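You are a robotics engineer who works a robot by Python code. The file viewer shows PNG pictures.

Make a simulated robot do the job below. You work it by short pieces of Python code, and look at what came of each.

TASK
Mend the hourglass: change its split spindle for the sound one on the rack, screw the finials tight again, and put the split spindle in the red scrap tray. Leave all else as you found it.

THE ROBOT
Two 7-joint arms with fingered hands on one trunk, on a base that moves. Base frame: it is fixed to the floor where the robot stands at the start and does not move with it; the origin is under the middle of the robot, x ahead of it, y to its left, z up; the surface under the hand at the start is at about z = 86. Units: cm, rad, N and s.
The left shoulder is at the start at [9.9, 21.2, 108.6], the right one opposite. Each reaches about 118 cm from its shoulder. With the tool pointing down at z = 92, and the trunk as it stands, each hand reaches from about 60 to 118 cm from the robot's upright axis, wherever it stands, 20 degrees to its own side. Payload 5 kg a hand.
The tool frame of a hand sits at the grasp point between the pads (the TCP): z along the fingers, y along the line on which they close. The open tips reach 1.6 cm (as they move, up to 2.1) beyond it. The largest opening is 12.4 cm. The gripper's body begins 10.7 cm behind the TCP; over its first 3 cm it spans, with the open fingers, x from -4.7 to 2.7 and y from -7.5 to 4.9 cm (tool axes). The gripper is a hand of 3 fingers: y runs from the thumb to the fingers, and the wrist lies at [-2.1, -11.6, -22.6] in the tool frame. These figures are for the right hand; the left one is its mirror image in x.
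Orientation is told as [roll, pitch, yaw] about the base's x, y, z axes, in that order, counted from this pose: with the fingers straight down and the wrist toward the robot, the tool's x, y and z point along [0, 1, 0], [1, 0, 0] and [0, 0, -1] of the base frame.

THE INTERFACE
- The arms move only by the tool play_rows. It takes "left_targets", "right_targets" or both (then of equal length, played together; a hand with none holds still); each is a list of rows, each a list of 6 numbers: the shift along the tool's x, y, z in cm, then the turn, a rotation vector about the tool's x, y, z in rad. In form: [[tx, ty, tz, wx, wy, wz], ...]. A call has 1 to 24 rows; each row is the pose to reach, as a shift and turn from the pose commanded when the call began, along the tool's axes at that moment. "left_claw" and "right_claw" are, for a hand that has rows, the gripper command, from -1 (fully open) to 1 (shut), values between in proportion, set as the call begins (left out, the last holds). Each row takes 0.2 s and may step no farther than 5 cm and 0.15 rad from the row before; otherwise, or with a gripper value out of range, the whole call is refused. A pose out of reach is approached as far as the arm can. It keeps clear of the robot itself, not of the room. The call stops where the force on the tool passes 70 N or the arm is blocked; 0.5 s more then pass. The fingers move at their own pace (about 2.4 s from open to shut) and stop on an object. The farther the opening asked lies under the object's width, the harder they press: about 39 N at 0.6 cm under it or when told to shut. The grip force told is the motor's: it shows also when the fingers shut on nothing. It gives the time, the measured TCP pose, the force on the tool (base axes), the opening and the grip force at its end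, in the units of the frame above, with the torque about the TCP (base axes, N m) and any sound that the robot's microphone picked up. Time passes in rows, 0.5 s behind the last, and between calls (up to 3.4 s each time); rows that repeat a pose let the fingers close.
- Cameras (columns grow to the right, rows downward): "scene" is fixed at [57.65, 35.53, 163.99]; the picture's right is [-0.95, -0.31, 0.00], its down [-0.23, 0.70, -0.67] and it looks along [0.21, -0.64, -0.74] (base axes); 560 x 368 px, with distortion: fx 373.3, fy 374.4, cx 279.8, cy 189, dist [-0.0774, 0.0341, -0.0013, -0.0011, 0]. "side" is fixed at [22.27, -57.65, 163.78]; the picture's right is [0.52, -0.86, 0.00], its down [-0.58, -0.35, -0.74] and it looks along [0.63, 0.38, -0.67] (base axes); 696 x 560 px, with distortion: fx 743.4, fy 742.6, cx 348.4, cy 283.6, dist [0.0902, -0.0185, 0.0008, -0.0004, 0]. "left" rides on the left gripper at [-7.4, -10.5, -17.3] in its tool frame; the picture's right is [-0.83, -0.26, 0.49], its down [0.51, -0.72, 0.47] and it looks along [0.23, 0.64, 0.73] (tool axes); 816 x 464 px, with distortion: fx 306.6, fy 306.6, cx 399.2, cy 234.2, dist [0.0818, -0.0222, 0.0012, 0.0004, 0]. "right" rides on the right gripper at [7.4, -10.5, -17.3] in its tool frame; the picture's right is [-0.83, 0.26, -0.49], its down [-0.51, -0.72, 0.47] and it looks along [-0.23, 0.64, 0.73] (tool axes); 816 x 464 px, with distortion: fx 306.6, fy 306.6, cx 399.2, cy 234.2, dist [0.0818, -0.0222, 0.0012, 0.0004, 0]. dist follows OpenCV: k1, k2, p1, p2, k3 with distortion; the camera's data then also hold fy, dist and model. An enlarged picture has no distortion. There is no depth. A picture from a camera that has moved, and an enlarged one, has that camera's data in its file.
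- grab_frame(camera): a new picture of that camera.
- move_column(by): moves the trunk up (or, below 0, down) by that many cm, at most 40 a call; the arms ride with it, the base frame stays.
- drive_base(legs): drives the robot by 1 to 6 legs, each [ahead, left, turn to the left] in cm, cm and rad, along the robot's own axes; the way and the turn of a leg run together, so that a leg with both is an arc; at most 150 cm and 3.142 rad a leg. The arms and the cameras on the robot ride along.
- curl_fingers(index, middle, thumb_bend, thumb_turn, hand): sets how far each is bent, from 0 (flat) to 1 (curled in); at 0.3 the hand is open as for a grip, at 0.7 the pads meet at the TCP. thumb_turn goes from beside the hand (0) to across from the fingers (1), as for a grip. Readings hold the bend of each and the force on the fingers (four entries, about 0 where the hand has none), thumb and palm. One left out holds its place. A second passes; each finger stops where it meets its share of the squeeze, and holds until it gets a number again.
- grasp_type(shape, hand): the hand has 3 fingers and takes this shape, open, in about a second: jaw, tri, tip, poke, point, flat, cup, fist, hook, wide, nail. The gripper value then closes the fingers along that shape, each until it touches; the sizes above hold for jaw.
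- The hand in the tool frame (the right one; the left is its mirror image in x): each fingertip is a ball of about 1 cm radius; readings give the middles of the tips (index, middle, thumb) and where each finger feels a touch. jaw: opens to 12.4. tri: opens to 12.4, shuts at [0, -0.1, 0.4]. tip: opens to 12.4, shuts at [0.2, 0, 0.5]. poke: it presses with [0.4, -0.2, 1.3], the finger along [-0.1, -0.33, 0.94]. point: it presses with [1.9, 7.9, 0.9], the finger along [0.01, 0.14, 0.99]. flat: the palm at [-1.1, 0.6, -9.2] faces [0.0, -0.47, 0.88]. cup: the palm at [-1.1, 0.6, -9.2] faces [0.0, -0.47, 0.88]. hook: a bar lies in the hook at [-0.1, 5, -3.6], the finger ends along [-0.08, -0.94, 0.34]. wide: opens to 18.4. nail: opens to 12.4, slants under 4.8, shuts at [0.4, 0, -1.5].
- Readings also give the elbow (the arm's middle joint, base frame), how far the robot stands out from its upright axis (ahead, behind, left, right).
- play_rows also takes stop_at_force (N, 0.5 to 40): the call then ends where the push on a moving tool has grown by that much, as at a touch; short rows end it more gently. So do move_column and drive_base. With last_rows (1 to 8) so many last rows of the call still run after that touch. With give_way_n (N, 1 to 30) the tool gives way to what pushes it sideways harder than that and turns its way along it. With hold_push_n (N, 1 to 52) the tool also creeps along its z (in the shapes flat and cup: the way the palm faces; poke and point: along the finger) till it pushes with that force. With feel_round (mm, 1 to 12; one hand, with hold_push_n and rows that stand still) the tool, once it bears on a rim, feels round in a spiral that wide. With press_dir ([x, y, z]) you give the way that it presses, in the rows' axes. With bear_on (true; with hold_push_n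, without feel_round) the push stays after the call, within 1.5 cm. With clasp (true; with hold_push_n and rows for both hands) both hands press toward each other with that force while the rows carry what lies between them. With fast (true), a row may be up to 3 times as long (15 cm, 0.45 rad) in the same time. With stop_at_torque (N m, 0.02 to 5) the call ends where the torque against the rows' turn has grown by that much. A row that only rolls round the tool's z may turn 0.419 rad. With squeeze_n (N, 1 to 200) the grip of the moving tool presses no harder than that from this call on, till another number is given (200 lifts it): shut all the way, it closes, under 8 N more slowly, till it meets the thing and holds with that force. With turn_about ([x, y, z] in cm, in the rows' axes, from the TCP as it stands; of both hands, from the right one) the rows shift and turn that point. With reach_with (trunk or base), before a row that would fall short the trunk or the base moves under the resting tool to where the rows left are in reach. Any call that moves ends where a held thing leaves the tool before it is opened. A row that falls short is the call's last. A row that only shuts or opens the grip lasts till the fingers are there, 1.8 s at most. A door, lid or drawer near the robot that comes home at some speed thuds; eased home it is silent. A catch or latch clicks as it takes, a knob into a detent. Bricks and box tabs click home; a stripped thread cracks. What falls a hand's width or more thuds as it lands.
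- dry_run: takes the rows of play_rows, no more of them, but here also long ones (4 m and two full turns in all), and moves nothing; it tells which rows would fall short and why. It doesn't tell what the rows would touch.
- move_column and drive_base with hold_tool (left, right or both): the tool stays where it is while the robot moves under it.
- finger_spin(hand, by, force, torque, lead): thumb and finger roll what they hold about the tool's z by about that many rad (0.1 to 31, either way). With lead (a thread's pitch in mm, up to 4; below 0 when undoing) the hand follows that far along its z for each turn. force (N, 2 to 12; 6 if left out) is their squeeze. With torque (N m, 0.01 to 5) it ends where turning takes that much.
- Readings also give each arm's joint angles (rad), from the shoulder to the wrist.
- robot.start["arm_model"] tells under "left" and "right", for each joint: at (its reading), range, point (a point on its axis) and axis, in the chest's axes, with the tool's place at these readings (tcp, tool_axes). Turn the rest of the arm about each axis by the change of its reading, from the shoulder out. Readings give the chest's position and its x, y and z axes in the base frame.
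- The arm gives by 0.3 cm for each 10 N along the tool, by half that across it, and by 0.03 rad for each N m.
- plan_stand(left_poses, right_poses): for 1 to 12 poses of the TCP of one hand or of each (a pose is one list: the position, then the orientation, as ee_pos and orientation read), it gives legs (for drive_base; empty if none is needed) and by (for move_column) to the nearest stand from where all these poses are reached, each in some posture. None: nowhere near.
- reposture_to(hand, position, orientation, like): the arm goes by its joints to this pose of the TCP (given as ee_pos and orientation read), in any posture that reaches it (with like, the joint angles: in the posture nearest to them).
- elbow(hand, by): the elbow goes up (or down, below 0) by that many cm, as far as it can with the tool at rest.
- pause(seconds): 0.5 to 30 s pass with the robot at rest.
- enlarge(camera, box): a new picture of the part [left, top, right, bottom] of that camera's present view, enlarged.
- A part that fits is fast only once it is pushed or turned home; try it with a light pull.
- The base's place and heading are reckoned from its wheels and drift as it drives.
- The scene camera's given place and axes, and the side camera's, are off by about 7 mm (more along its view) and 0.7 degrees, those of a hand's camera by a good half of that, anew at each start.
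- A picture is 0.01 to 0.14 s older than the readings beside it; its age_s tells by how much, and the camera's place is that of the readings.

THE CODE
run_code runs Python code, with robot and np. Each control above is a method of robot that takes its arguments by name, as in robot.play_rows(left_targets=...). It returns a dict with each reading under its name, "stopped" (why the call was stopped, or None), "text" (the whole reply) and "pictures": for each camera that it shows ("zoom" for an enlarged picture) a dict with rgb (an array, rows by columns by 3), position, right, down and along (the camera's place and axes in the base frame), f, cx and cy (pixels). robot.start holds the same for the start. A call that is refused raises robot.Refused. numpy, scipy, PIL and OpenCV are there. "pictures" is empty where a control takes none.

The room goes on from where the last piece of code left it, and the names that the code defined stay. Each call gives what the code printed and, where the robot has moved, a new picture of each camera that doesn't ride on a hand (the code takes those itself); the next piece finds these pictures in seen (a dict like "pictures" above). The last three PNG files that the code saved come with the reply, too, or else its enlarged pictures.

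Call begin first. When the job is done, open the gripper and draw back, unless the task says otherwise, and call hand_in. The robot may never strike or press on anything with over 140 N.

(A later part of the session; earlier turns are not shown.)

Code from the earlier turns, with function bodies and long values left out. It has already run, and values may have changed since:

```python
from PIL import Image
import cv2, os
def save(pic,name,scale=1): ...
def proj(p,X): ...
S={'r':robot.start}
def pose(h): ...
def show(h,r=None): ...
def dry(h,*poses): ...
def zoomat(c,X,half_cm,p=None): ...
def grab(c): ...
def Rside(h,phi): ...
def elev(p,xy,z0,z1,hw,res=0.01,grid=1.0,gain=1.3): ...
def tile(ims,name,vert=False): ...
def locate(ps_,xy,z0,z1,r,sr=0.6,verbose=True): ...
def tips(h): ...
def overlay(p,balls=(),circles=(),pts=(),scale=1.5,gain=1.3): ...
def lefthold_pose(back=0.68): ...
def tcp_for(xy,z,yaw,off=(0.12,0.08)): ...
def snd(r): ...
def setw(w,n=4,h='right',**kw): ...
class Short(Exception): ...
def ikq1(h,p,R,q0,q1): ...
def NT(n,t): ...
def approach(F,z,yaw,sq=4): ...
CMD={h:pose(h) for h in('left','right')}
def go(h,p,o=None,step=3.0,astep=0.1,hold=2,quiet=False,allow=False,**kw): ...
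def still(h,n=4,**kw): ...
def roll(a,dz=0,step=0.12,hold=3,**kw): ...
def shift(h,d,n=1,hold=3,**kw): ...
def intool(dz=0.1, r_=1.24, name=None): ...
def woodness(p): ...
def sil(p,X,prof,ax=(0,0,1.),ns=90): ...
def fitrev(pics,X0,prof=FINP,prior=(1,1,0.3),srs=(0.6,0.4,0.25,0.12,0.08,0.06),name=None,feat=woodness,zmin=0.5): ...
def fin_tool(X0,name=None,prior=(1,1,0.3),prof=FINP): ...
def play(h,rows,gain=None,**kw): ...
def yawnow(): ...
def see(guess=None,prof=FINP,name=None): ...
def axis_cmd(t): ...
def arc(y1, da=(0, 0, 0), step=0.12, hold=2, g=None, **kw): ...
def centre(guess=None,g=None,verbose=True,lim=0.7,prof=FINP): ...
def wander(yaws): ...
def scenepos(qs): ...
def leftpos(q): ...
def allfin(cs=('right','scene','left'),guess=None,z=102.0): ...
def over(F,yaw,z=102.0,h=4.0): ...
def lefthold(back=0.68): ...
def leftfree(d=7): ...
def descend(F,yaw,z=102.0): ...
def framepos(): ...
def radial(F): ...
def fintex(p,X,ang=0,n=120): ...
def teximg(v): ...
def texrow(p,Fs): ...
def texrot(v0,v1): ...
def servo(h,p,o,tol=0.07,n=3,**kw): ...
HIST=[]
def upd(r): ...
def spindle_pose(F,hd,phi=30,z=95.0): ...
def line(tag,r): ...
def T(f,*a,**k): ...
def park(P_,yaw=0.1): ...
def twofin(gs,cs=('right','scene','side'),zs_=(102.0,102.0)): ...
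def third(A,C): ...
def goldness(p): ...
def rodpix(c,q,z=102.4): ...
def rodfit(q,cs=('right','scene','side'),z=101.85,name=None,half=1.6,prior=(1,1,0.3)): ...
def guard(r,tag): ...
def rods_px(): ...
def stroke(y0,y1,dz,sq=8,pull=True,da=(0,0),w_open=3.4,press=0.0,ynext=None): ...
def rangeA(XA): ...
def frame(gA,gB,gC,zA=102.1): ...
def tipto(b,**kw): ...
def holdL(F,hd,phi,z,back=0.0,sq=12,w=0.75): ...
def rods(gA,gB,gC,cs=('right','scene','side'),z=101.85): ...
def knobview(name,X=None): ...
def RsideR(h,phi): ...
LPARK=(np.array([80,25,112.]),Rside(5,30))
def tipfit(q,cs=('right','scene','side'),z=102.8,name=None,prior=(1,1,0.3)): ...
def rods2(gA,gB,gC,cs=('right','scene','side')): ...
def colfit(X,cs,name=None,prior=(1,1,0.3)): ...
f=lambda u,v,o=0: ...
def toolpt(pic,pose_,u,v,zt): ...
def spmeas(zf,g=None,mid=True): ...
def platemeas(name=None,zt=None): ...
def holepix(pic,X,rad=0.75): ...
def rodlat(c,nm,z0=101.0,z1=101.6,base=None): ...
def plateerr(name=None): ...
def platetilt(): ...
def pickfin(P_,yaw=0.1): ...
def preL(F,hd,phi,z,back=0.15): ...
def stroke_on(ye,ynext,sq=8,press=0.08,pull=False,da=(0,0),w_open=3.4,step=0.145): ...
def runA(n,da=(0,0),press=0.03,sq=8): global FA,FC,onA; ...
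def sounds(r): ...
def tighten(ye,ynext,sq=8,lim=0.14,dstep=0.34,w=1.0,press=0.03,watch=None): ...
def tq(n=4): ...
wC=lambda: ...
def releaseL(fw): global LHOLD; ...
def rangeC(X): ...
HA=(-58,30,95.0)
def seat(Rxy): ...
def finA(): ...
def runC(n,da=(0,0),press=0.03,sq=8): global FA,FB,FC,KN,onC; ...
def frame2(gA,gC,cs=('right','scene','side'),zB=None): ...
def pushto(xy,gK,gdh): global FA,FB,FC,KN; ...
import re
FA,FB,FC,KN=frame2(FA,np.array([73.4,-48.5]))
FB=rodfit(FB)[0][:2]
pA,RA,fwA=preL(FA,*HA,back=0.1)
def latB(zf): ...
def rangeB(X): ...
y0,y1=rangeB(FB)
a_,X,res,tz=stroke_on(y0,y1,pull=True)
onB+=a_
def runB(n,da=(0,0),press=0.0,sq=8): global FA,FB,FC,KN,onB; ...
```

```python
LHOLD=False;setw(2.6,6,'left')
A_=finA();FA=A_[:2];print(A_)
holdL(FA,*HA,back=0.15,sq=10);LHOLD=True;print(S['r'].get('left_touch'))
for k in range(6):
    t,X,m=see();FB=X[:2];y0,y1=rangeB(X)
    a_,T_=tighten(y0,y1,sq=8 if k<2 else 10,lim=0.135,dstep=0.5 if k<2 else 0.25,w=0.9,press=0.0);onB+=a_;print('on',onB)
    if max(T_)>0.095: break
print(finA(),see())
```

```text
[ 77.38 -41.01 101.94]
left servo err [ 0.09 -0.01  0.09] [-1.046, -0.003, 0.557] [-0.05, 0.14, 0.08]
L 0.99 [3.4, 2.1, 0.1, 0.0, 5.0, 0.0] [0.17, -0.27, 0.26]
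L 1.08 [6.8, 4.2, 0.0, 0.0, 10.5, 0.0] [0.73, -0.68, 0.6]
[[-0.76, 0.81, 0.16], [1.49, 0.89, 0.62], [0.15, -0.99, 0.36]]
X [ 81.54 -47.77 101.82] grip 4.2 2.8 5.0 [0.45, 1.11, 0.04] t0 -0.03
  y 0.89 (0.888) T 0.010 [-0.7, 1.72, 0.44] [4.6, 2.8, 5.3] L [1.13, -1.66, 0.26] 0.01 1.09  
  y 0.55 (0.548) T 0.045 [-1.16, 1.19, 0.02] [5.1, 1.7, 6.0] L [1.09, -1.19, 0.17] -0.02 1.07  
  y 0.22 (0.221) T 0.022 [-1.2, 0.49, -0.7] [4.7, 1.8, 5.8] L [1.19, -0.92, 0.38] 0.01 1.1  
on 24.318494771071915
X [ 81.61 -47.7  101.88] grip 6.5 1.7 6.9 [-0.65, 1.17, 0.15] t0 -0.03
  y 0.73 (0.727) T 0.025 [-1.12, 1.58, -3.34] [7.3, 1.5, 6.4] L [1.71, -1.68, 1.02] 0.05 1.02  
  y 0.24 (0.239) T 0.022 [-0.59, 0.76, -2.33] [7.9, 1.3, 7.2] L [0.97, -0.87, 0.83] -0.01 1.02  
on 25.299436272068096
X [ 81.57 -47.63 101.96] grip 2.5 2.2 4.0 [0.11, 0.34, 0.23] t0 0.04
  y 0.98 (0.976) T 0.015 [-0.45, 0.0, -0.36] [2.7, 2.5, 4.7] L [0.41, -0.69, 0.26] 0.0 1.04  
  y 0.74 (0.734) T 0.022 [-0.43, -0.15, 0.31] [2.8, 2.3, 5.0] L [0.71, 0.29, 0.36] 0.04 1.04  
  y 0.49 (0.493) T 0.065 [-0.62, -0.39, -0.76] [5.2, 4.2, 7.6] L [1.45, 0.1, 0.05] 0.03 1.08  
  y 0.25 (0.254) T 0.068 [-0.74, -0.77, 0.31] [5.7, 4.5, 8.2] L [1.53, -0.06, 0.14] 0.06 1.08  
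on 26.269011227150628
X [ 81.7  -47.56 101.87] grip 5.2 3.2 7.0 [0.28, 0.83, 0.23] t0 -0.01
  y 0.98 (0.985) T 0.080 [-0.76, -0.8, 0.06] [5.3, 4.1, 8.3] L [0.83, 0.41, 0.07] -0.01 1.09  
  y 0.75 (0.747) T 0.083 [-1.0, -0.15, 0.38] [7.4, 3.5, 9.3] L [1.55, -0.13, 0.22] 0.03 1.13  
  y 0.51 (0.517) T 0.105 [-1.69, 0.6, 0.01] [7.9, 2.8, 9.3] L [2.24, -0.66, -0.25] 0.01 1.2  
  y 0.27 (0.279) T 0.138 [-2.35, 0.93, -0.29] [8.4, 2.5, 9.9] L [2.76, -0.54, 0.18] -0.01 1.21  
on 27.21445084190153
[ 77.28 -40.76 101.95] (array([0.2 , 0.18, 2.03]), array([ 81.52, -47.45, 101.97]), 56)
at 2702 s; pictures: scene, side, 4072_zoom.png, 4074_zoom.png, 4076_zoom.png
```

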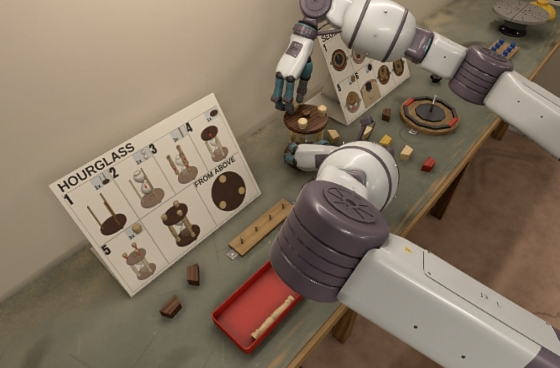

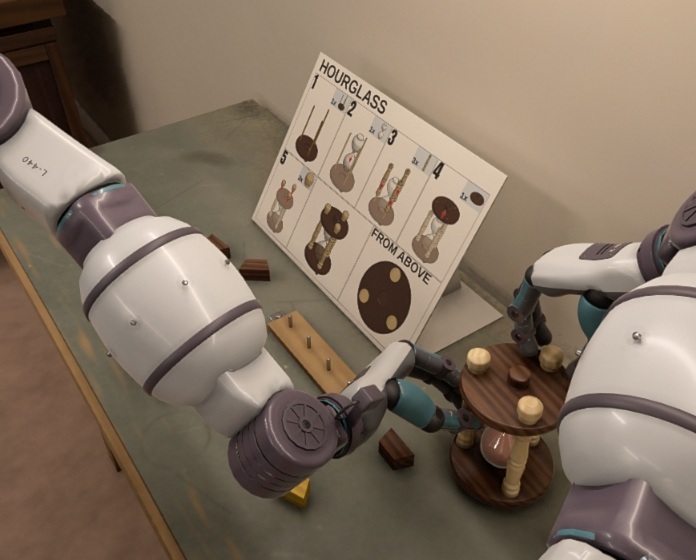

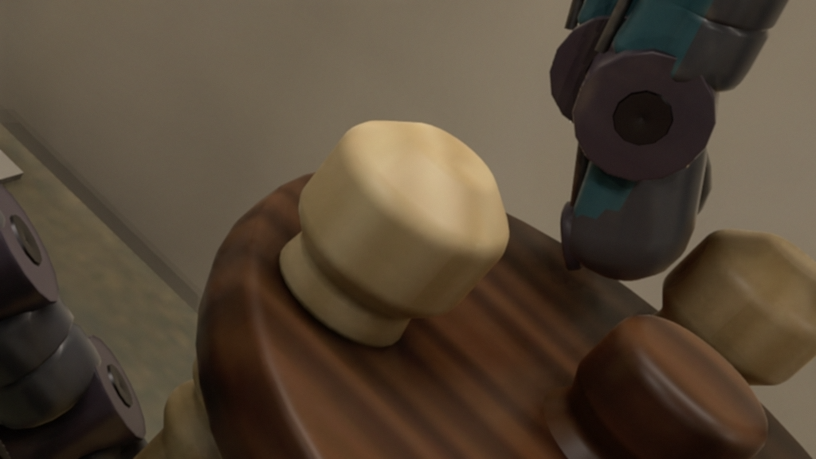

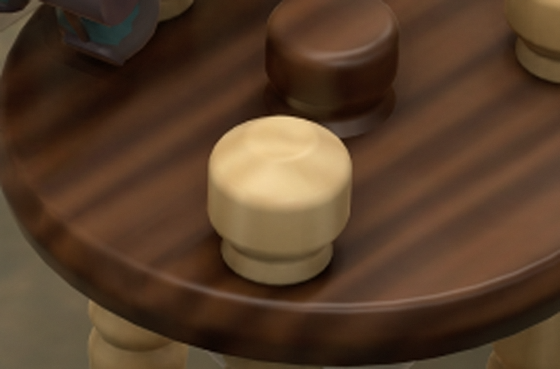

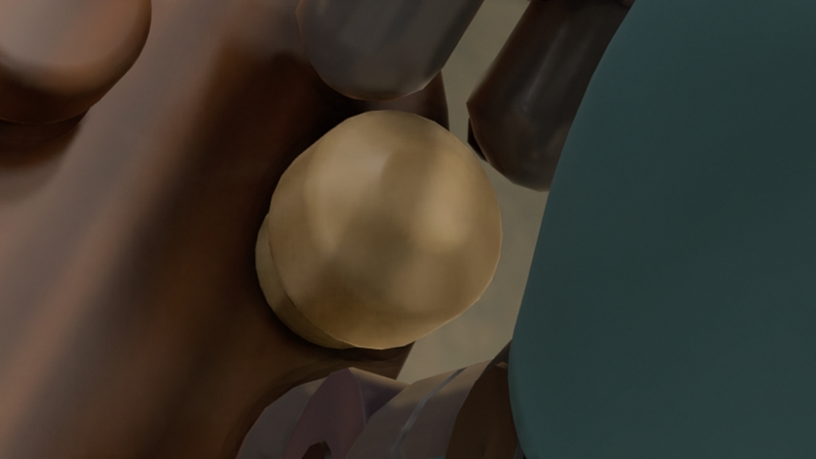

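```python
def unwrap(pic,X,z0=1.0,z1=1.85,r=1.24):
    d=np.array(pic['position'][:2])-X[:2];a0=np.arctan2(d[1],d[0]);A_=a0+np.linspace(-1.1,1.1,440);Z=np.linspace(z1,z0,100)
    P_=np.stack([X[0]+r*np.cos(A_)[None]+0*Z[:,None],X[1]+r*np.sin(A_)[None]+0*Z[:,None],X[2]+Z[:,None]+0*A_[None]],-1)
    uv=proj(pic,P_.reshape(-1,3)).reshape(100,440,2).astype(np.float32)
    im=cv2.remap(np.asarray(pic['rgb']).astype(np.float32),uv[...,0],uv[...,1],cv2.INTER_CUBIC);return im
def grain(F,c='right',n=3):
    o=[]
    for i in range(n):
        z=zoomat(c,np.r_[F[:2],103.2],2.4);X,m=fitrev([z],np.r_[F[:2],101.9],prior=(1,1,0.05));o.append(unwrap(z,X))
    im=np.mean(o,0);g=np.log(im[...,2]+5)-np.log(im[...,0]+5);g=cv2.GaussianBlur(g,(0,0),2);return g-cv2.GaussianBlur(g,(0,0),25),im
def gim(g): return Image.fromarray(np.clip(128+g/g.std()*50,0,255).astype(np.uint8)).convert('RGB')
t,X=centre();G0=grain(X);ya=yawnow()
a_,T_=tighten(rangeB(X)[0],ya,sq=11,lim=0.14,dstep=0.17,w=0.9,press=0.0);print(a_)
t,X=centre();G1=grain(X)
tile([gim(G0[0]),gim(G1[0]),Image.fromarray(np.clip(G0[1]*1.5,0,255).astype(np.uint8)),Image.fromarray(np.clip(G1[1]*1.5,0,255).astype(np.uint8))],None,vert=True).resize((880,800)).save('a.png')
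```

```text
seen [0.2  0.17 2.03] [ 81.52 -47.45 101.97] 57
X [ 81.76 -47.54 101.84] grip 5.3 2.3 6.9 [0.3, 0.47, 0.36] t0 0.02
  y 1.06 (1.068) T 0.075 [-0.27, 0.21, 0.21] [8.3, 3.0, 9.3] L [0.41, -0.24, 0.32] 0.0 0.99  
  y 0.91 (0.906) T 0.170 [-1.09, -1.41, 0.67] [9.9, 2.7, 11.7] L [1.65, 1.24, 0.29] 0.01 1.1  
0.3134196958136042
 seen [0.24 0.2  1.92] [ 81.42 -47.5  101.88] 52
at 2714 s; pictures: scene, side, a.png
```

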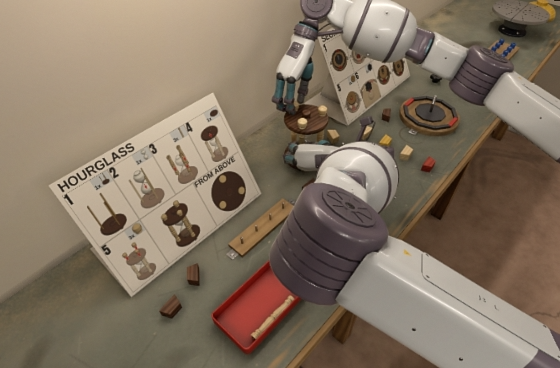

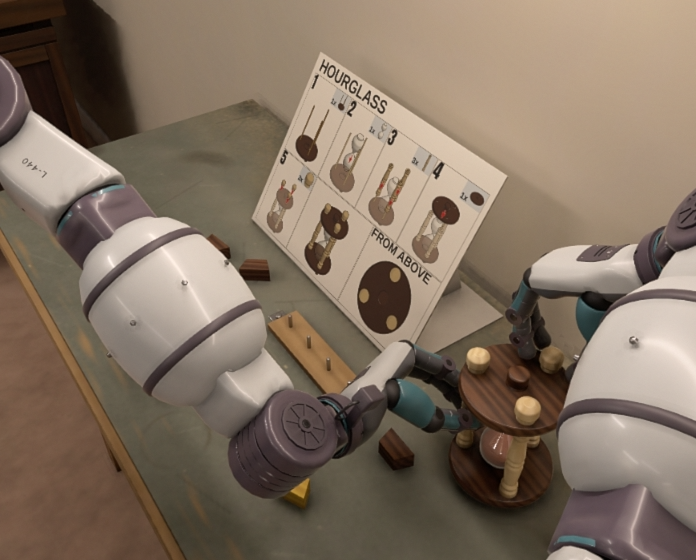

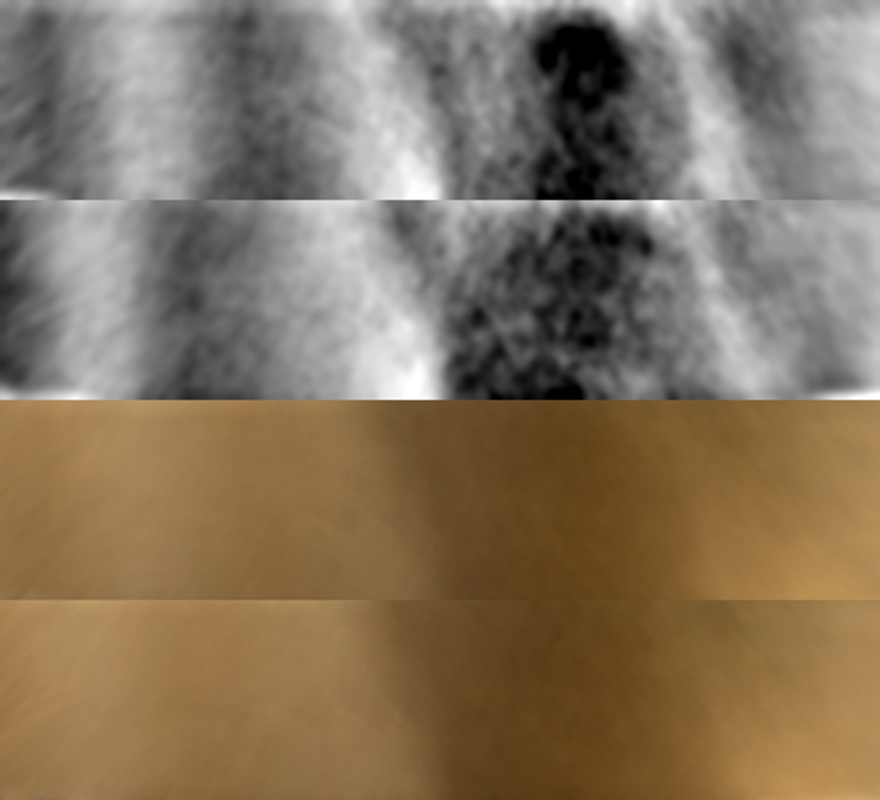

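```python
shift('right',[0,0,6],n=6,hold=1,stop_at_force=2.5)
LHOLD=False;setw(1.4,3,'left');r=setw(2.8,5,'left');print('L open',r['left_finger forces'],r['left_mean force'])
p,R=CMD['left'];go('left',p-6*fwA,R,step=1.0,stop_at_force=4,quiet=True);go('left',[65,-33,100],Rside(-35,33),quiet=True)
go('right',[68,-58,114],[0,0,0.7],quiet=True)
d=FB-FA;FC=(FA+FB)/2+np.array([d[1],-d[0]])*np.sqrt(3)/2
FA,FB,FC,KN=frame2(FA,FC)
HC=(-12,28,94.8)
pC,RC,fwC=preL(FC,*HC,back=0.28)
XL=fitrev([zoomat(c,np.r_[FC,103.2],3) for c in ('left','scene')],np.r_[FC,101.9]);print(XL,FC)
holdL((XL[0][:2]+FC)/2,*HC,back=0.28,sq=10);LHOLD=True;print(S['r'].get('left_touch'))
y0,y1=rangeA(FA);print(y0,y1)
go('right',over(FA,0.7,101.9,8),[0,0,0.7],quiet=True);go('right',over(FA,0.7,101.9,5),[0,0,0.7],quiet=True)
descend(FA,0.7,101.9)
save(grab('right'),'c.png')
```

```text
L open [0.0, 0.1, 0.1, 0.0, 0.1, 0.0] [0.21, 0.22, -0.02]
frame [ 77.52 -45.47] hd 62.0 AC 7.97
left servo err [-0.02  0.01  0.03] [-1.078, -0.001, 1.361] [0.31, -0.16, -0.27]
(array([ 73.59, -47.76, 101.93]), 66) [ 73.62 -47.91]
left servo err [ 0.09  0.12 -0.01] [-1.079, -0.001, 1.36] [0.17, -0.2, 0.0]
L 1.39 [2.7, 0.9, 0.1, 0.1, 2.4, 0.0] [0.45, 0.97, -0.06]
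L 1.31 [5.3, 1.7, 0.0, 0.0, 6.2, 0.0] [0.02, 0.93, 0.14]
[[-0.67, 0.92, 0.34], [1.38, 0.82, 0.82], [-0.12, -0.94, 0.39]]
-0.4858247885769922 0.8841752114230077
 seen [ 0.21 -0.35  4.37] [ 76.9  -41.15 101.9 ] 43
 seen [0.04 0.23 1.76] [ 76.92 -41.02 101.81] 65
at 2748 s; pictures: scene, side, c.png
```

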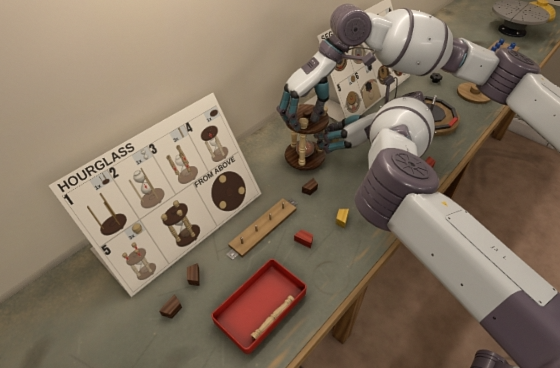

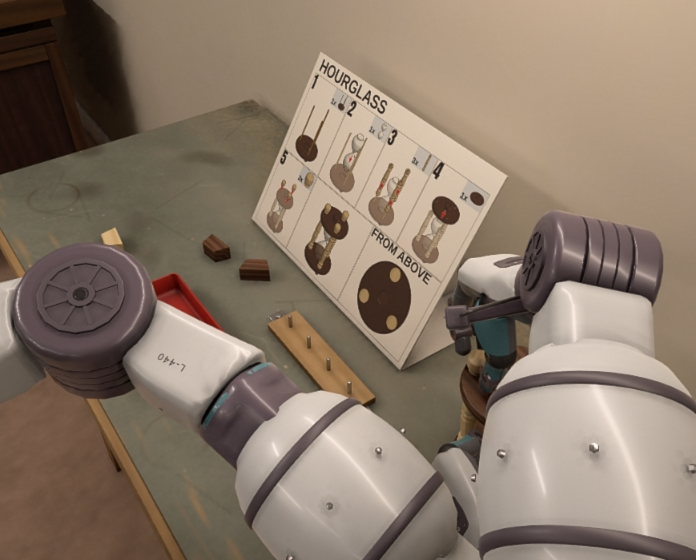

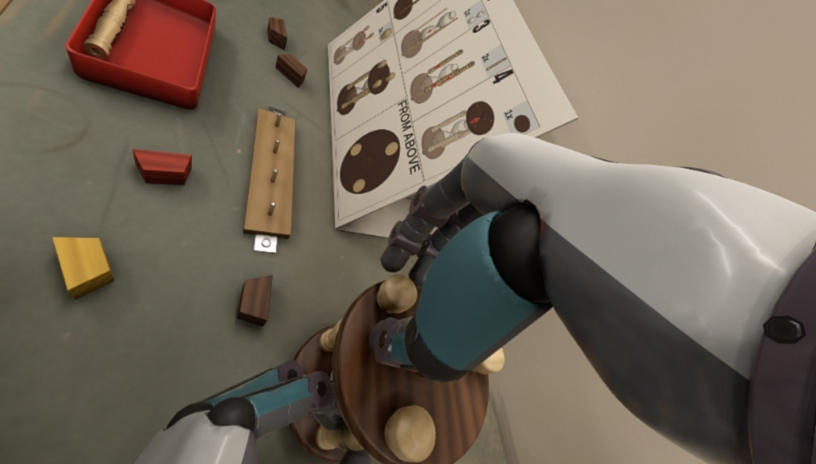

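```python
a_,T_=tighten(-0.3,0.3,sq=11,lim=0.145,dstep=0.125,w=0.9,press=0.0,watch=lambda:fitrev([zoomat(c,np.r_[FC,103.2],3) for c in ('left','scene')],np.r_[FC,101.9])[0][:2]);print(a_)
for h in HIST[-400:]:
    m=[l for l in h['text'].split('\n') if re.search('crack|thud|click|sound|heard|microph',l)]
    if m: print(h['clock'],m)
print(see())
```

```text
X [ 77.01 -41.04 102.01] grip 5.4 1.8 6.7 [-0.02, 0.34, 0.12] t0 -0.02
  y 0.59 (0.591) T 0.025 [-0.18, -0.57, 0.22] [6.0, 2.8, 8.4] L [-0.1, 0.25, 0.41] 0.0 1.4  [ 73.53 -48.12]
  y 0.48 (0.482) T 0.090 [0.23, -1.6, -0.05] [6.4, 3.4, 8.8] L [-0.72, 1.27, 0.14] 0.02 1.35  [ 73.63 -48.03]
  y 0.37 (0.371) T 0.120 [0.4, -1.02, -0.49] [7.3, 4.1, 8.9] L [-0.72, 1.04, 0.19] 0.0 1.37  [ 73.52 -48.09]
  y 0.26 (0.259) T 0.083 [1.23, -1.04, 0.26] [8.3, 4.4, 9.8] L [-0.5, 0.9, -0.15] -0.01 1.38  [ 73.52 -48.12]
  y 0.14 (0.148) T 0.048 [0.91, 0.14, -0.06] [6.5, 6.0, 8.5] L [-1.22, 0.49, -0.37] 0.0 1.39  [ 73.5  -48.15]
  y 0.03 (0.039) T 0.077 [0.9, 0.56, -1.56] [6.3, 7.1, 8.9] L [-0.99, -0.58, 0.26] -0.04 1.43  [ 73.5  -48.24]
  y -0.08 (-0.074) T 0.143 [2.07, 0.47, -1.31] [7.2, 7.1, 8.3] L [-2.49, -0.72, 0.02] -0.02 1.35  [ 73.38 -48.19]
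  y -0.19 (-0.186) T 0.100 [1.99, 1.13, -0.47] [5.4, 8.6, 7.7] L [-2.06, -1.31, 0.19] -0.02 1.3  [ 73.38 -48.31]
  y -0.30 (-0.295) T 0.105 [2.6, 1.39, 0.25] [4.9, 8.8, 8.2] L [-2.65, -1.85, -0.06] -0.02 1.21  [ 73.48 -48.21]
1.0000000000000002
(array([0.05, 0.21, 1.99]), array([ 76.89, -40.99, 101.95]), 65)
at 2775 s; pictures: scene, side, 4232_zoom.png, 4234_zoom.png, 4238_zoom.png
```

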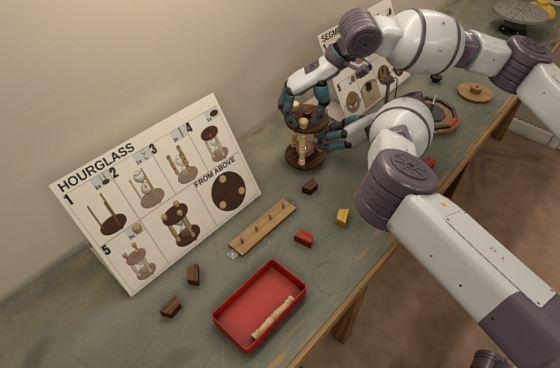

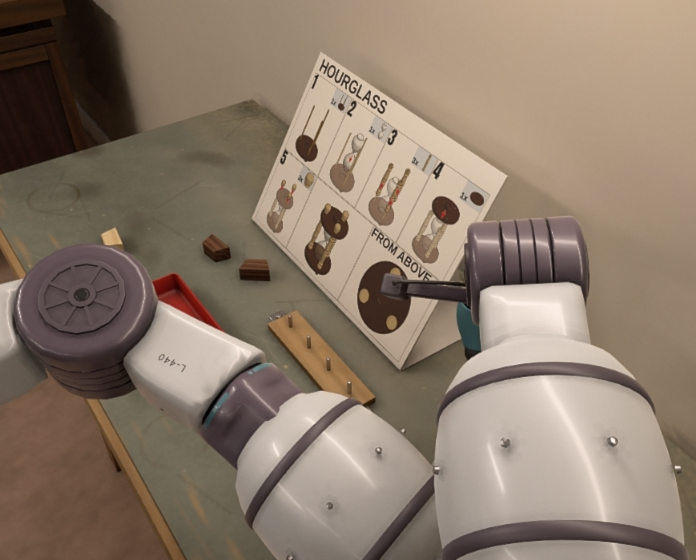

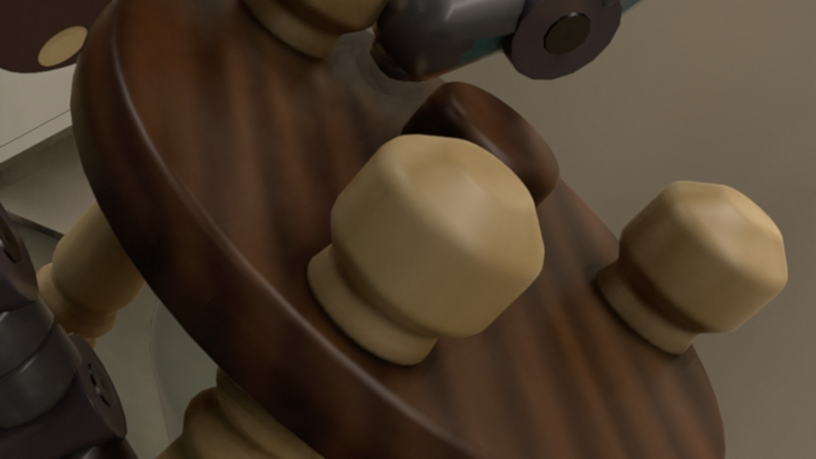

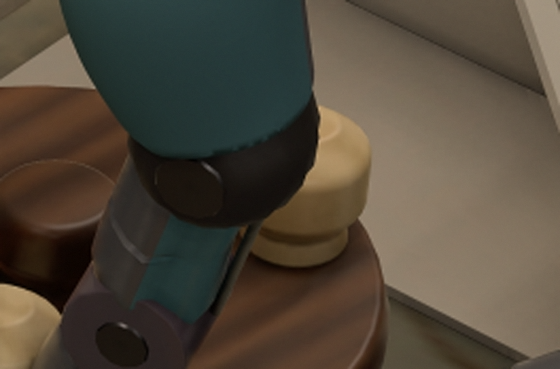

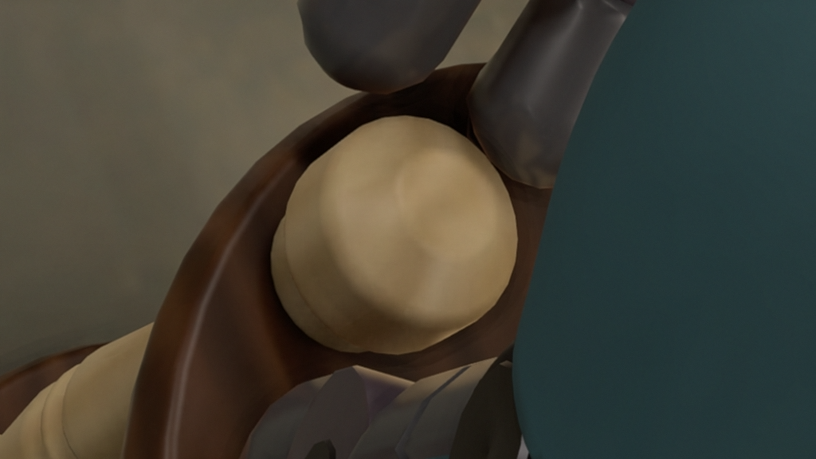

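```python
def topview(F,n=4):
    o=[];o2=[]
    for i in range(n):
        z=zoomat('right',np.r_[F[:2],103.2],2.0);X,m=fitrev([z],np.r_[F[:2],101.9],prior=(1,1,0.05))
        rr=np.linspace(0.05,1.2,120);zz=np.interp(rr,[0,0.55,1.24],[2.45,2.45,1.9]);A_=np.linspace(0,2*np.pi,628,endpoint=False)
        P_=np.stack([X[0]+rr[:,None]*np.cos(A_)[None],X[1]+rr[:,None]*np.sin(A_)[None],X[2]+zz[:,None]+0*A_[None]],-1)
        uv=proj(z,P_.reshape(-1,3)).reshape(120,628,2).astype(np.float32);o.append(cv2.remap(np.asarray(z['rgb']).astype(np.float32),uv[...,0],uv[...,1],cv2.INTER_CUBIC))
    im=np.mean(o,0);g=np.log(im[...,2]+5)-np.log(im[...,0]+5);g=cv2.GaussianBlur(g,(0,0),2);return g-cv2.GaussianBlur(g,(0,0),25),im,z
arc(0.6);t,X=centre();G0=grain(X);V0=topview(X);ya=yawnow()
a_,T_=tighten(0.0,ya,sq=14,lim=0.15,dstep=0.15,w=0.8,press=0.0);print(a_)
t,X=centre();G1=grain(X);V1=topview(X)
tile([gim(G0[0]),gim(G1[0]),gim(V0[0]),gim(V1[0])],None,vert=True).resize((1256,880)).save('a.png')
def enh(z):
    im=np.asarray(z['rgb']).astype(np.float32);g=np.log(im[...,2]+5)-np.log(im[...,0]+5);g=cv2.GaussianBlur(g,(0,0),2.5);g=g-cv2.GaussianBlur(g,(0,0),20);return Image.fromarray(np.clip(128+g*2500,0,255).astype(np.uint8)).convert('RGB').crop((230,40,600,420))
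tile([enh(V0[2]),enh(V1[2]),overlay(V0[2],scale=1).crop((230,40,600,420)),overlay(V1[2],scale=1).crop((230,40,600,420))],'b.png')
```

```text
seen [-0.22  0.31  1.92] [ 77.07 -41.09 102.07] 65
X [ 77.05 -41.08 102.06] grip 7.2 3.9 9.1 [-0.17, 0.41, 0.09] t0 0.01
  y 0.45 (0.450) T 0.062 [0.7, 0.85, -0.08] [10.1, 5.8, 12.3] L [-0.61, 0.11, 0.29] 0.0 1.29  
  y 0.30 (0.306) T 0.145 [1.6, -0.12, -0.08] [9.9, 5.6, 11.3] L [-1.35, -0.02, -0.16] -0.02 1.29  
  y 0.15 (0.153) T 0.155 [2.33, 0.24, 0.68] [10.5, 6.5, 11.6] L [-2.3, -0.54, -0.13] -0.03 1.25  
0.44999999999999996
 seen [0.03 0.26 1.9 ] [ 77.16 -41.22 102.05] 64
at 2791 s; pictures: scene, side, a.png, b.png
```

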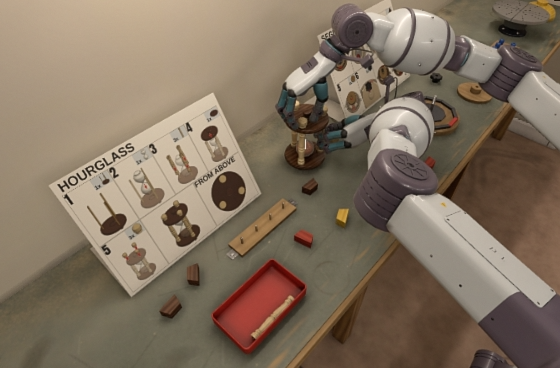

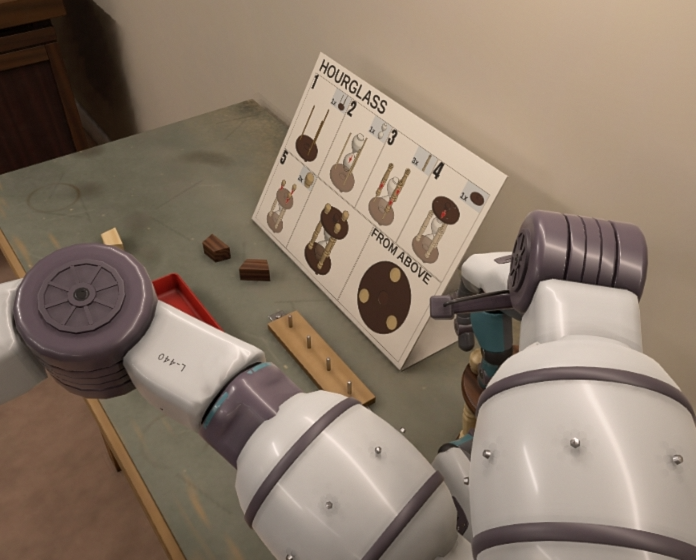

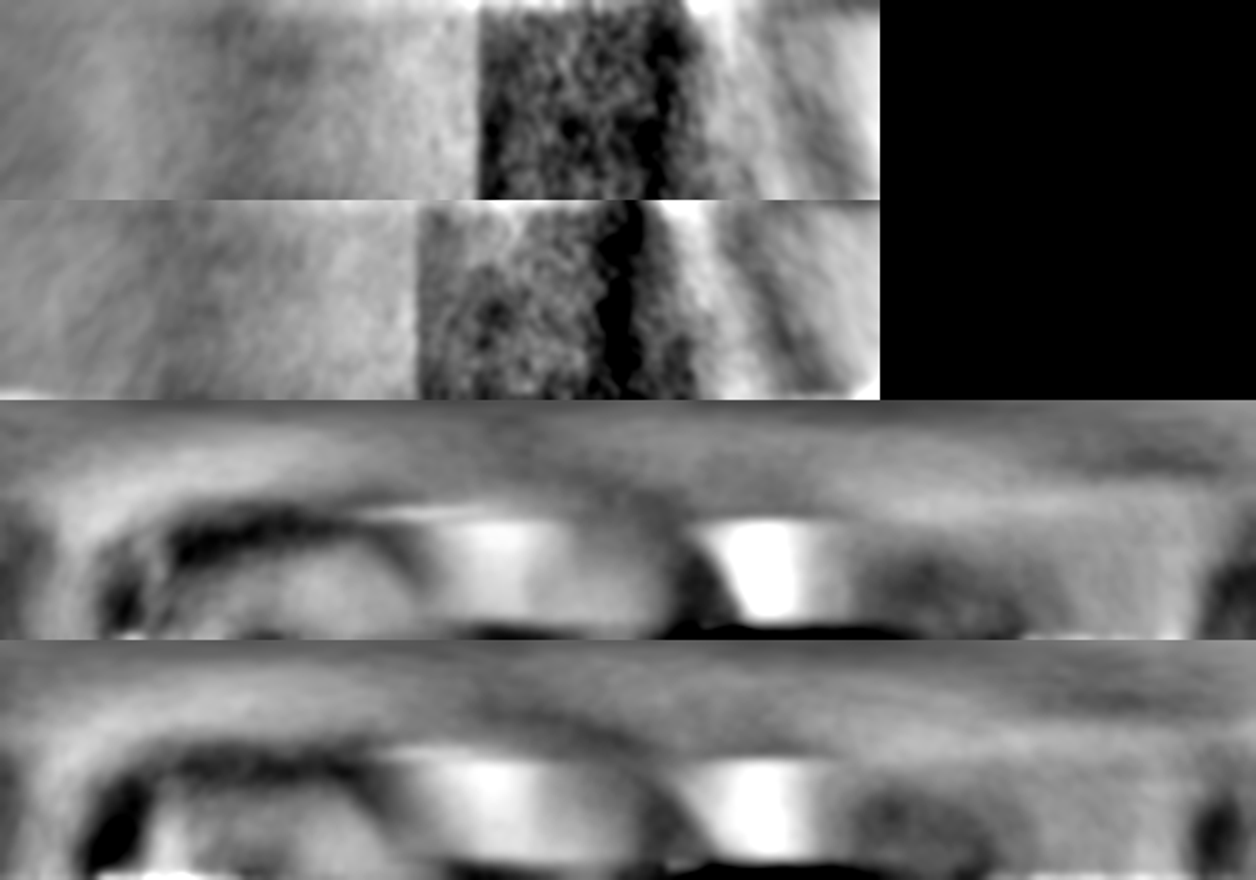

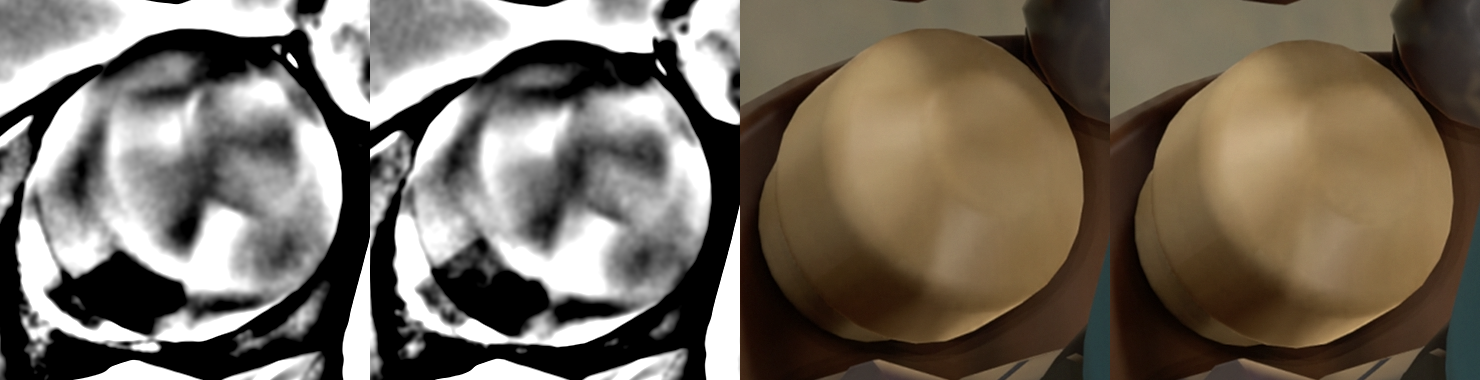

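```python
shift('right',[0,0,6],n=6,hold=1,stop_at_force=2.5)
LHOLD=False;setw(1.4,3,'left');r=setw(2.8,5,'left');print('L open',r['left_finger forces'],r['left_mean force'])
p,R=CMD['left'];go('left',p-6*fwC,R,step=1.0,stop_at_force=4,quiet=True);go('left',[62,-41,97],Rside(-14,28),quiet=True)
go('right',[68,-58,116],[0,0,0.7],quiet=True)
FA,FB,FC,KN=frame2(FA,FC,('right','scene','left'))
for q in (FA,FB,FC): print(fitrev([zoomat(c,np.r_[q,103.2],3) for c in ('right','scene','left')],np.r_[q,101.9]))
save(zoomat('left',np.r_[KN,96],12),'a.png',1.4);save(zoomat('scene',np.r_[KN,95],11),'b.png',1.8)
tile([elev(zoomat('left',np.r_[q,103],3),q,101,105,1.8,res=0.01,grid=0.5) for q in (FA,FB,FC)],'c.png')
```

```text
L open [0.0, 0.0, 0.0, 0.0, 0.0, 0.0] [-0.15, 0.0, -0.13]
frame [ 77.45 -45.73] hd 60.8 AC 7.96
(array([ 77.34, -40.96, 102.03]), 93)
(array([ 81.42, -47.76, 102.04]), 93)
(array([ 73.5 , -48.09, 101.89]), 103)
at 2803 s; pictures: scene, side, a.png, b.png, c.png
```

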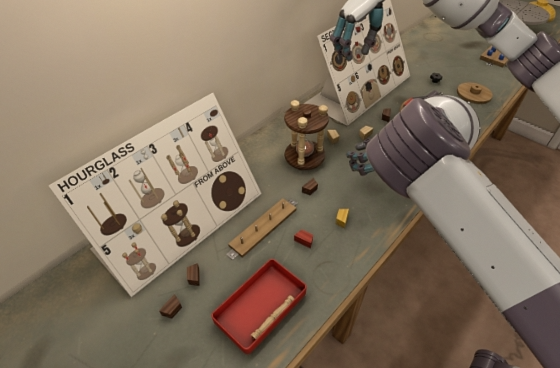

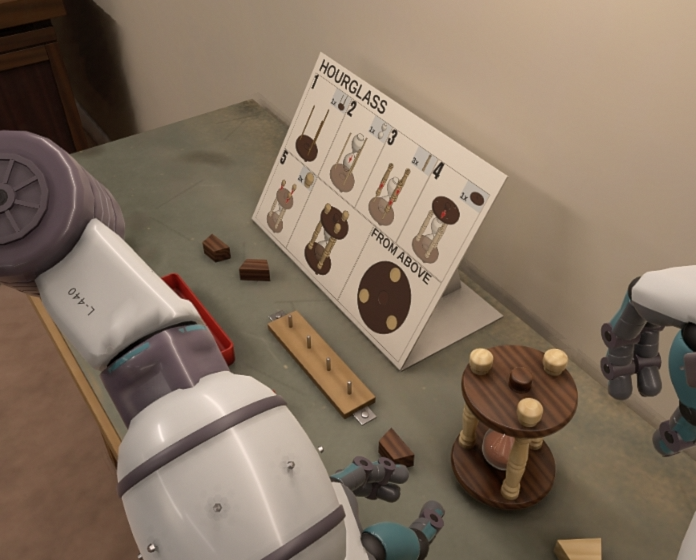

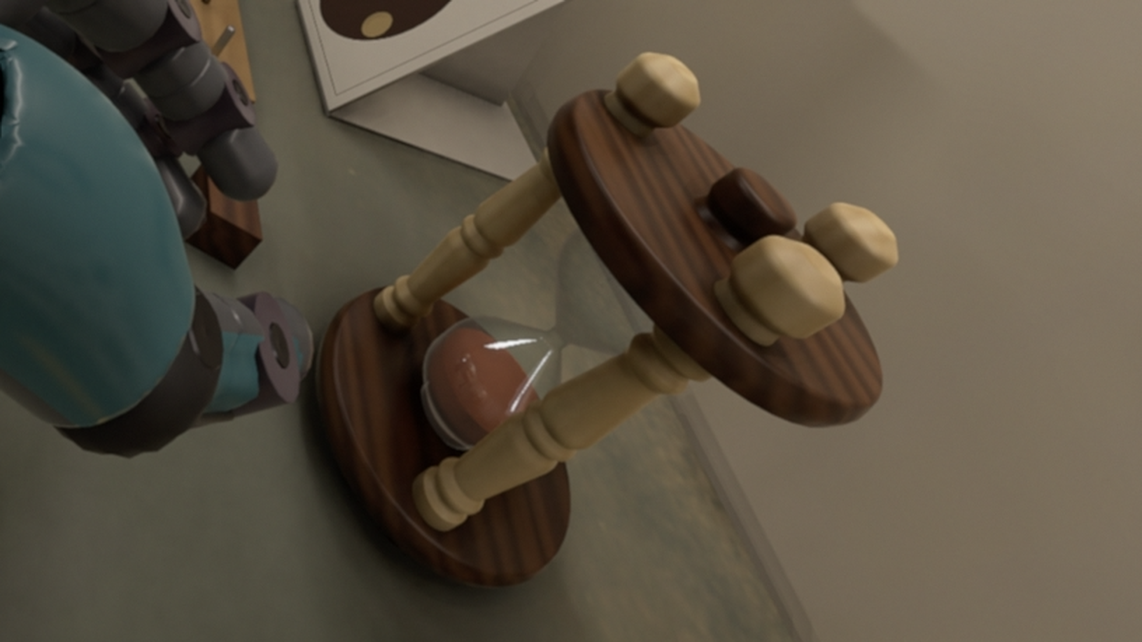

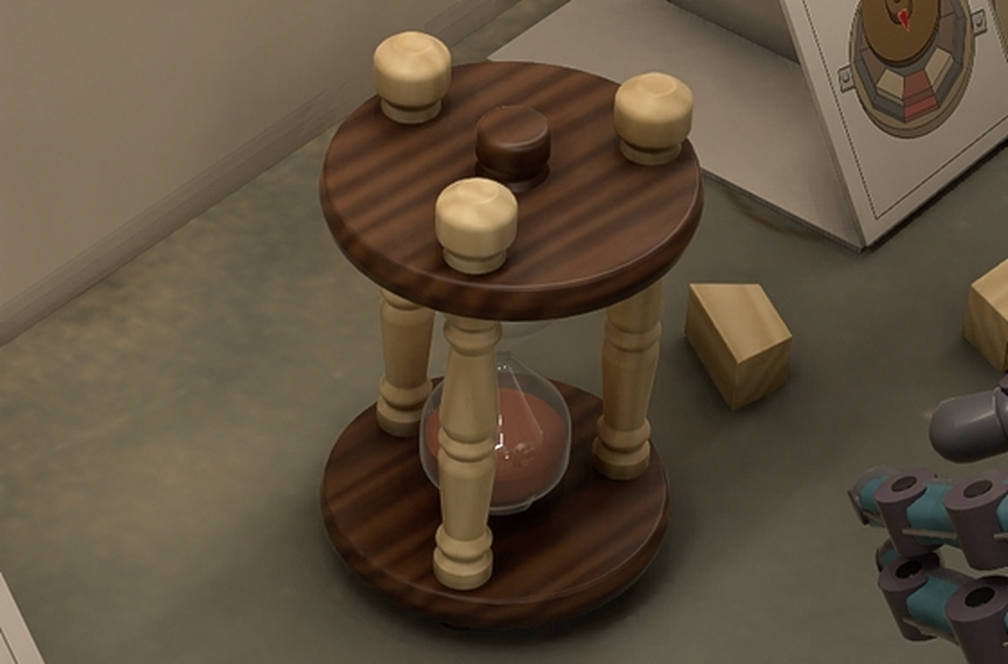

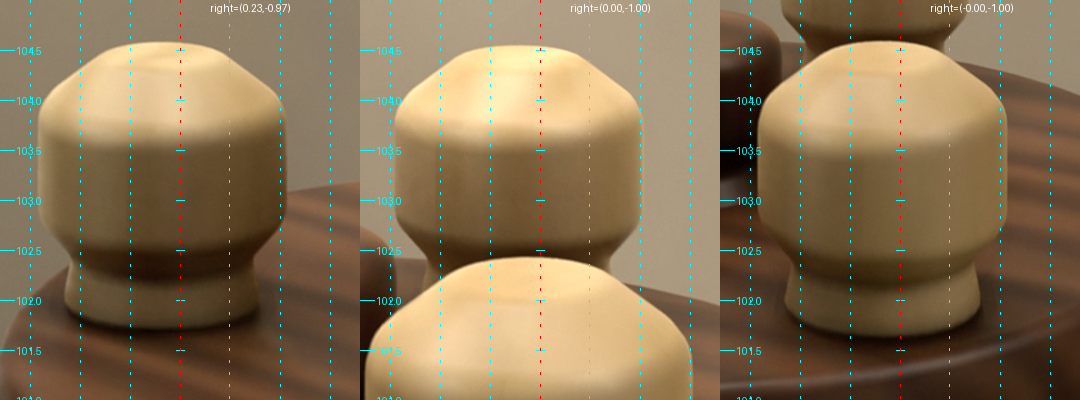

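```python
go('left',[65,-33,100],Rside(-35,33),quiet=True);go('left',[70,-31,99],Rside(-50,30),quiet=True)
FA=np.array([77.36,-41.05]);pA,RA,fwA=preL(FA,*HA,back=0.15)
XL=locate([zoomat(c,np.r_[FA,96],4) for c in ('left','scene')],FA,95.3,96.0,0.95,sr=0.6);print(XL,FA)
holdL((XL+FA)/2,*HA,back=0.15,sq=10);LHOLD=True;print(S['r'].get('left_touch'))
go('right',[72,-54,114],[0,0,0.0],quiet=True);go('right',over(FC,-0.65,101.9,6),[0,0,-0.65],quiet=True)
descend(FC,-0.65,101.9)
t,X=centre();G0=grain(X);ya=yawnow()
a_,T_=tighten(-1.4,ya,sq=13,lim=0.145,dstep=0.15,w=0.8,press=0.0);print(a_)
t,X=centre();G1=grain(X)
tile([gim(G0[0]),gim(G1[0])],None,vert=True).resize((880,400)).save('a.png')
```

```text
left servo err [-0.03  0.01  0.06] [-1.046, -0.0, 0.559] [0.25, -0.07, -0.19]
[ 77.34 -41.12] off [0.08 0.04] r [0.96 0.95] q [3.75 2.49] res [-0.  0.]
[ 77.34 -41.12] [ 77.36 -41.05]
left servo err [ 0.02 -0.03 -0.05] [-1.046, -0.0, 0.559] [-0.03, 0.11, 0.16]
L 1.79 [1.2, 0.3, 0.0, 0.0, 2.7, 0.1] [-0.6, -0.59, 0.0]
L 1.6 [5.1, 2.2, 0.0, 0.0, 8.3, 0.0] [-0.78, -0.79, 0.27]
[[-0.81, 0.87, 0.24], [1.42, 0.91, 0.72], [0.0, -0.86, 0.35]]
 seen [-0.05  0.29  4.28] [ 73.4  -48.24 101.87] 50
 seen [ 0.07 -0.15  2.07] [ 73.28 -48.01 101.95] 55
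 seen [-0.08  0.34  1.84] [ 73.32 -48.12 101.89] 59
X [ 73.26 -48.04 101.89] grip 4.2 2.0 6.2 [-0.43, 0.4, 0.06] t0 -0.02
  y -0.80 (-0.802) T 0.085 [-1.16, 0.62, -0.16] [6.4, 3.4, 10.3] L [0.37, -0.92, 0.65] 0.03 1.51  
  y -0.95 (-0.946) T 0.152 [-1.61, 0.73, -0.28] [9.1, 3.6, 11.3] L [1.62, -0.74, 1.23] 0.01 1.52  
0.29999999999999993
 seen [0.07 0.28 1.74] [ 73.42 -48.04 101.98] 66
at 2837 s; pictures: scene, side, a.png
```

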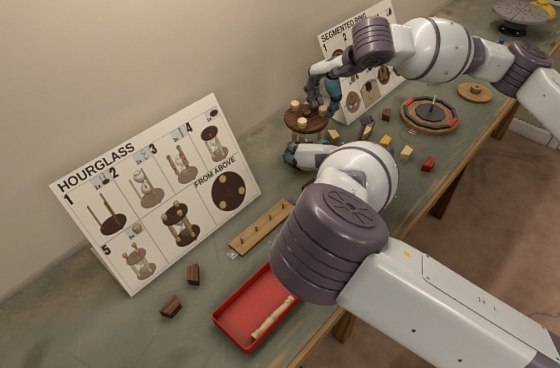

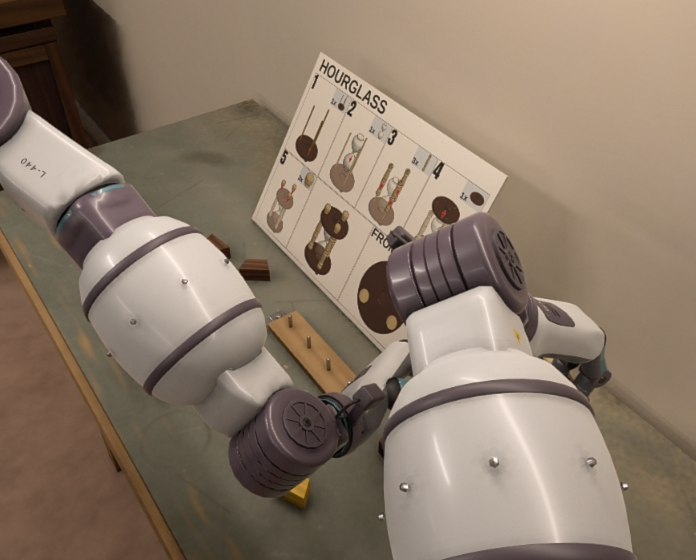

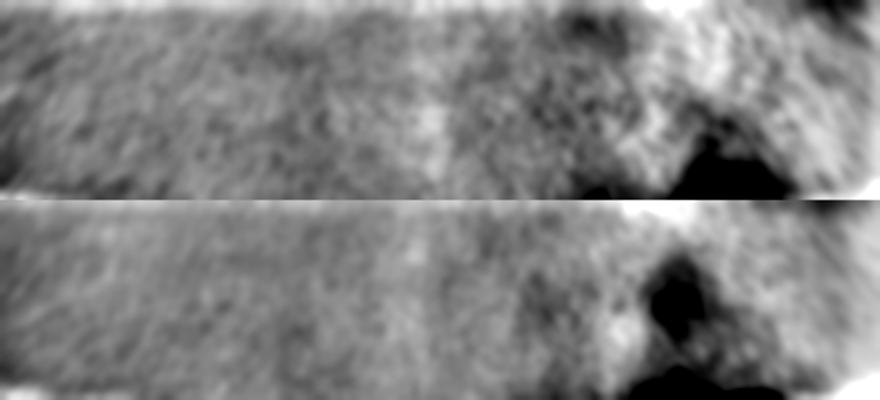

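```python
shift('right',[0,0,7],n=7,hold=1,stop_at_force=2.5)
releaseL(fwA)
go('right',[70,-54,114],[0,0,0.0],quiet=True);go('right',[68,-58,116],[0,0,0.7],quiet=True)
FA,FB,FC,KN=frame2(FA,FC)
RE=([52,-72,116],[0,0,0.0]);dry('right',RE);go('right',*RE)
LE=(np.array([72,28,120.]),Rside(8,30));dry('left',LPARK,LE);go('left',*LPARK,quiet=True)
upd(robot.grasp_type(shape='jaw',hand='right'));CMD['right']=pose('right')
still('right',8,right_claw=-1.0);still('left',10,left_claw=-1.0)
show('left');show('right')
for h in HIST:
    m=[l for l in h['text'].split('\n') if re.search('crack|thud|click|sound|heard|microph',l)]
    if m: print(h['clock'],m)
for c,nm in (('scene','a.png'),('side','b.png')):
    s0=robot.start['pictures'][c]['rgb'];s1=grab(c)['rgb']
    tile([Image.fromarray(np.asarray(s_).astype(np.uint8)).resize((900,int(900*s_.shape[0]/s_.shape[1])),Image.LANCZOS) for s_ in (np.asarray(s0),np.asarray(s1))],nm)
tile([overlay(zoomat('side',np.r_[KN,95],12),scale=1,gain=1.1),overlay(zoomat('side',[73.5,3,87],10),scale=1,gain=1.1)],'c.png')
```

```text
L open [0.1, 0.0, 0.0, 0.0, 0.0, 0.1] [0.04, -0.06, 0.23]
left t 2851.7 pos [65.76, 4.71, 108.03] ori [-1.042, -0.001, 1.396] F [-0.9, 0.4, -0.3] T [0.03, -0.02, 0.02] w 2.8 gf 0.0 ff [0.0, 0.0, 0.0, 0.1, 0.1, 0.0] stop None
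frame [ 77.52 -45.69] hd 60.3 AC 7.96
every row is in reach
right fingertips at the last pose, as now bent (base frame): [[54.8, -70.7, 115.5], [54.7, -73.1, 115.6], [49.3, -71.9, 115.7]]
right t 2858.1 pos [51.99, -72.15, 116.01] ori [0.002, -0.003, 0.0] F [0.4, 0.5, 0.0] T [-0.03, 0.01, 0.0] w 3.6 gf 0.1 ff [0.1, 0.0, 0.1, 0.1, 0.0, 0.0] stop None
left hand would fall short: row 2 (row 2: joint 1, 6 at its end (1 is at the shoulder); short by 8.9 cm and 0.052 rad; another posture of the arm reaches the last pose; with reach_with the robot looks for a place from which the rows are in reach)
left fingertips at the last pose, as now bent (base frame): [[72.6, 30.7, 120.6], [71.4, 30.5, 118.4], [72.8, 25.9, 119.8]]
left t 2870.2 pos [79.89, 24.84, 112.01] ori [-1.049, 0.0, 1.658] F [-0.2, -0.2, 0.1] T [0.01, 0.01, 0.0] w 11.7 gf 0.0 ff [0.0, 0.1, 0.0, 0.0, 0.0, 0.0] stop None
right t 2870.2 pos [51.82, -72.2, 115.93] ori [0.002, -0.003, 0.001] F [-0.6, 0.0, 0.9] T [0.02, -0.02, 0.01] w 12.16 gf 0.1 ff [0.0, 0.1, 0.0, 0.0, 0.0, 0.0] stop None
at 2872 s; pictures: scene, side, a.png, b.png, c.png
```

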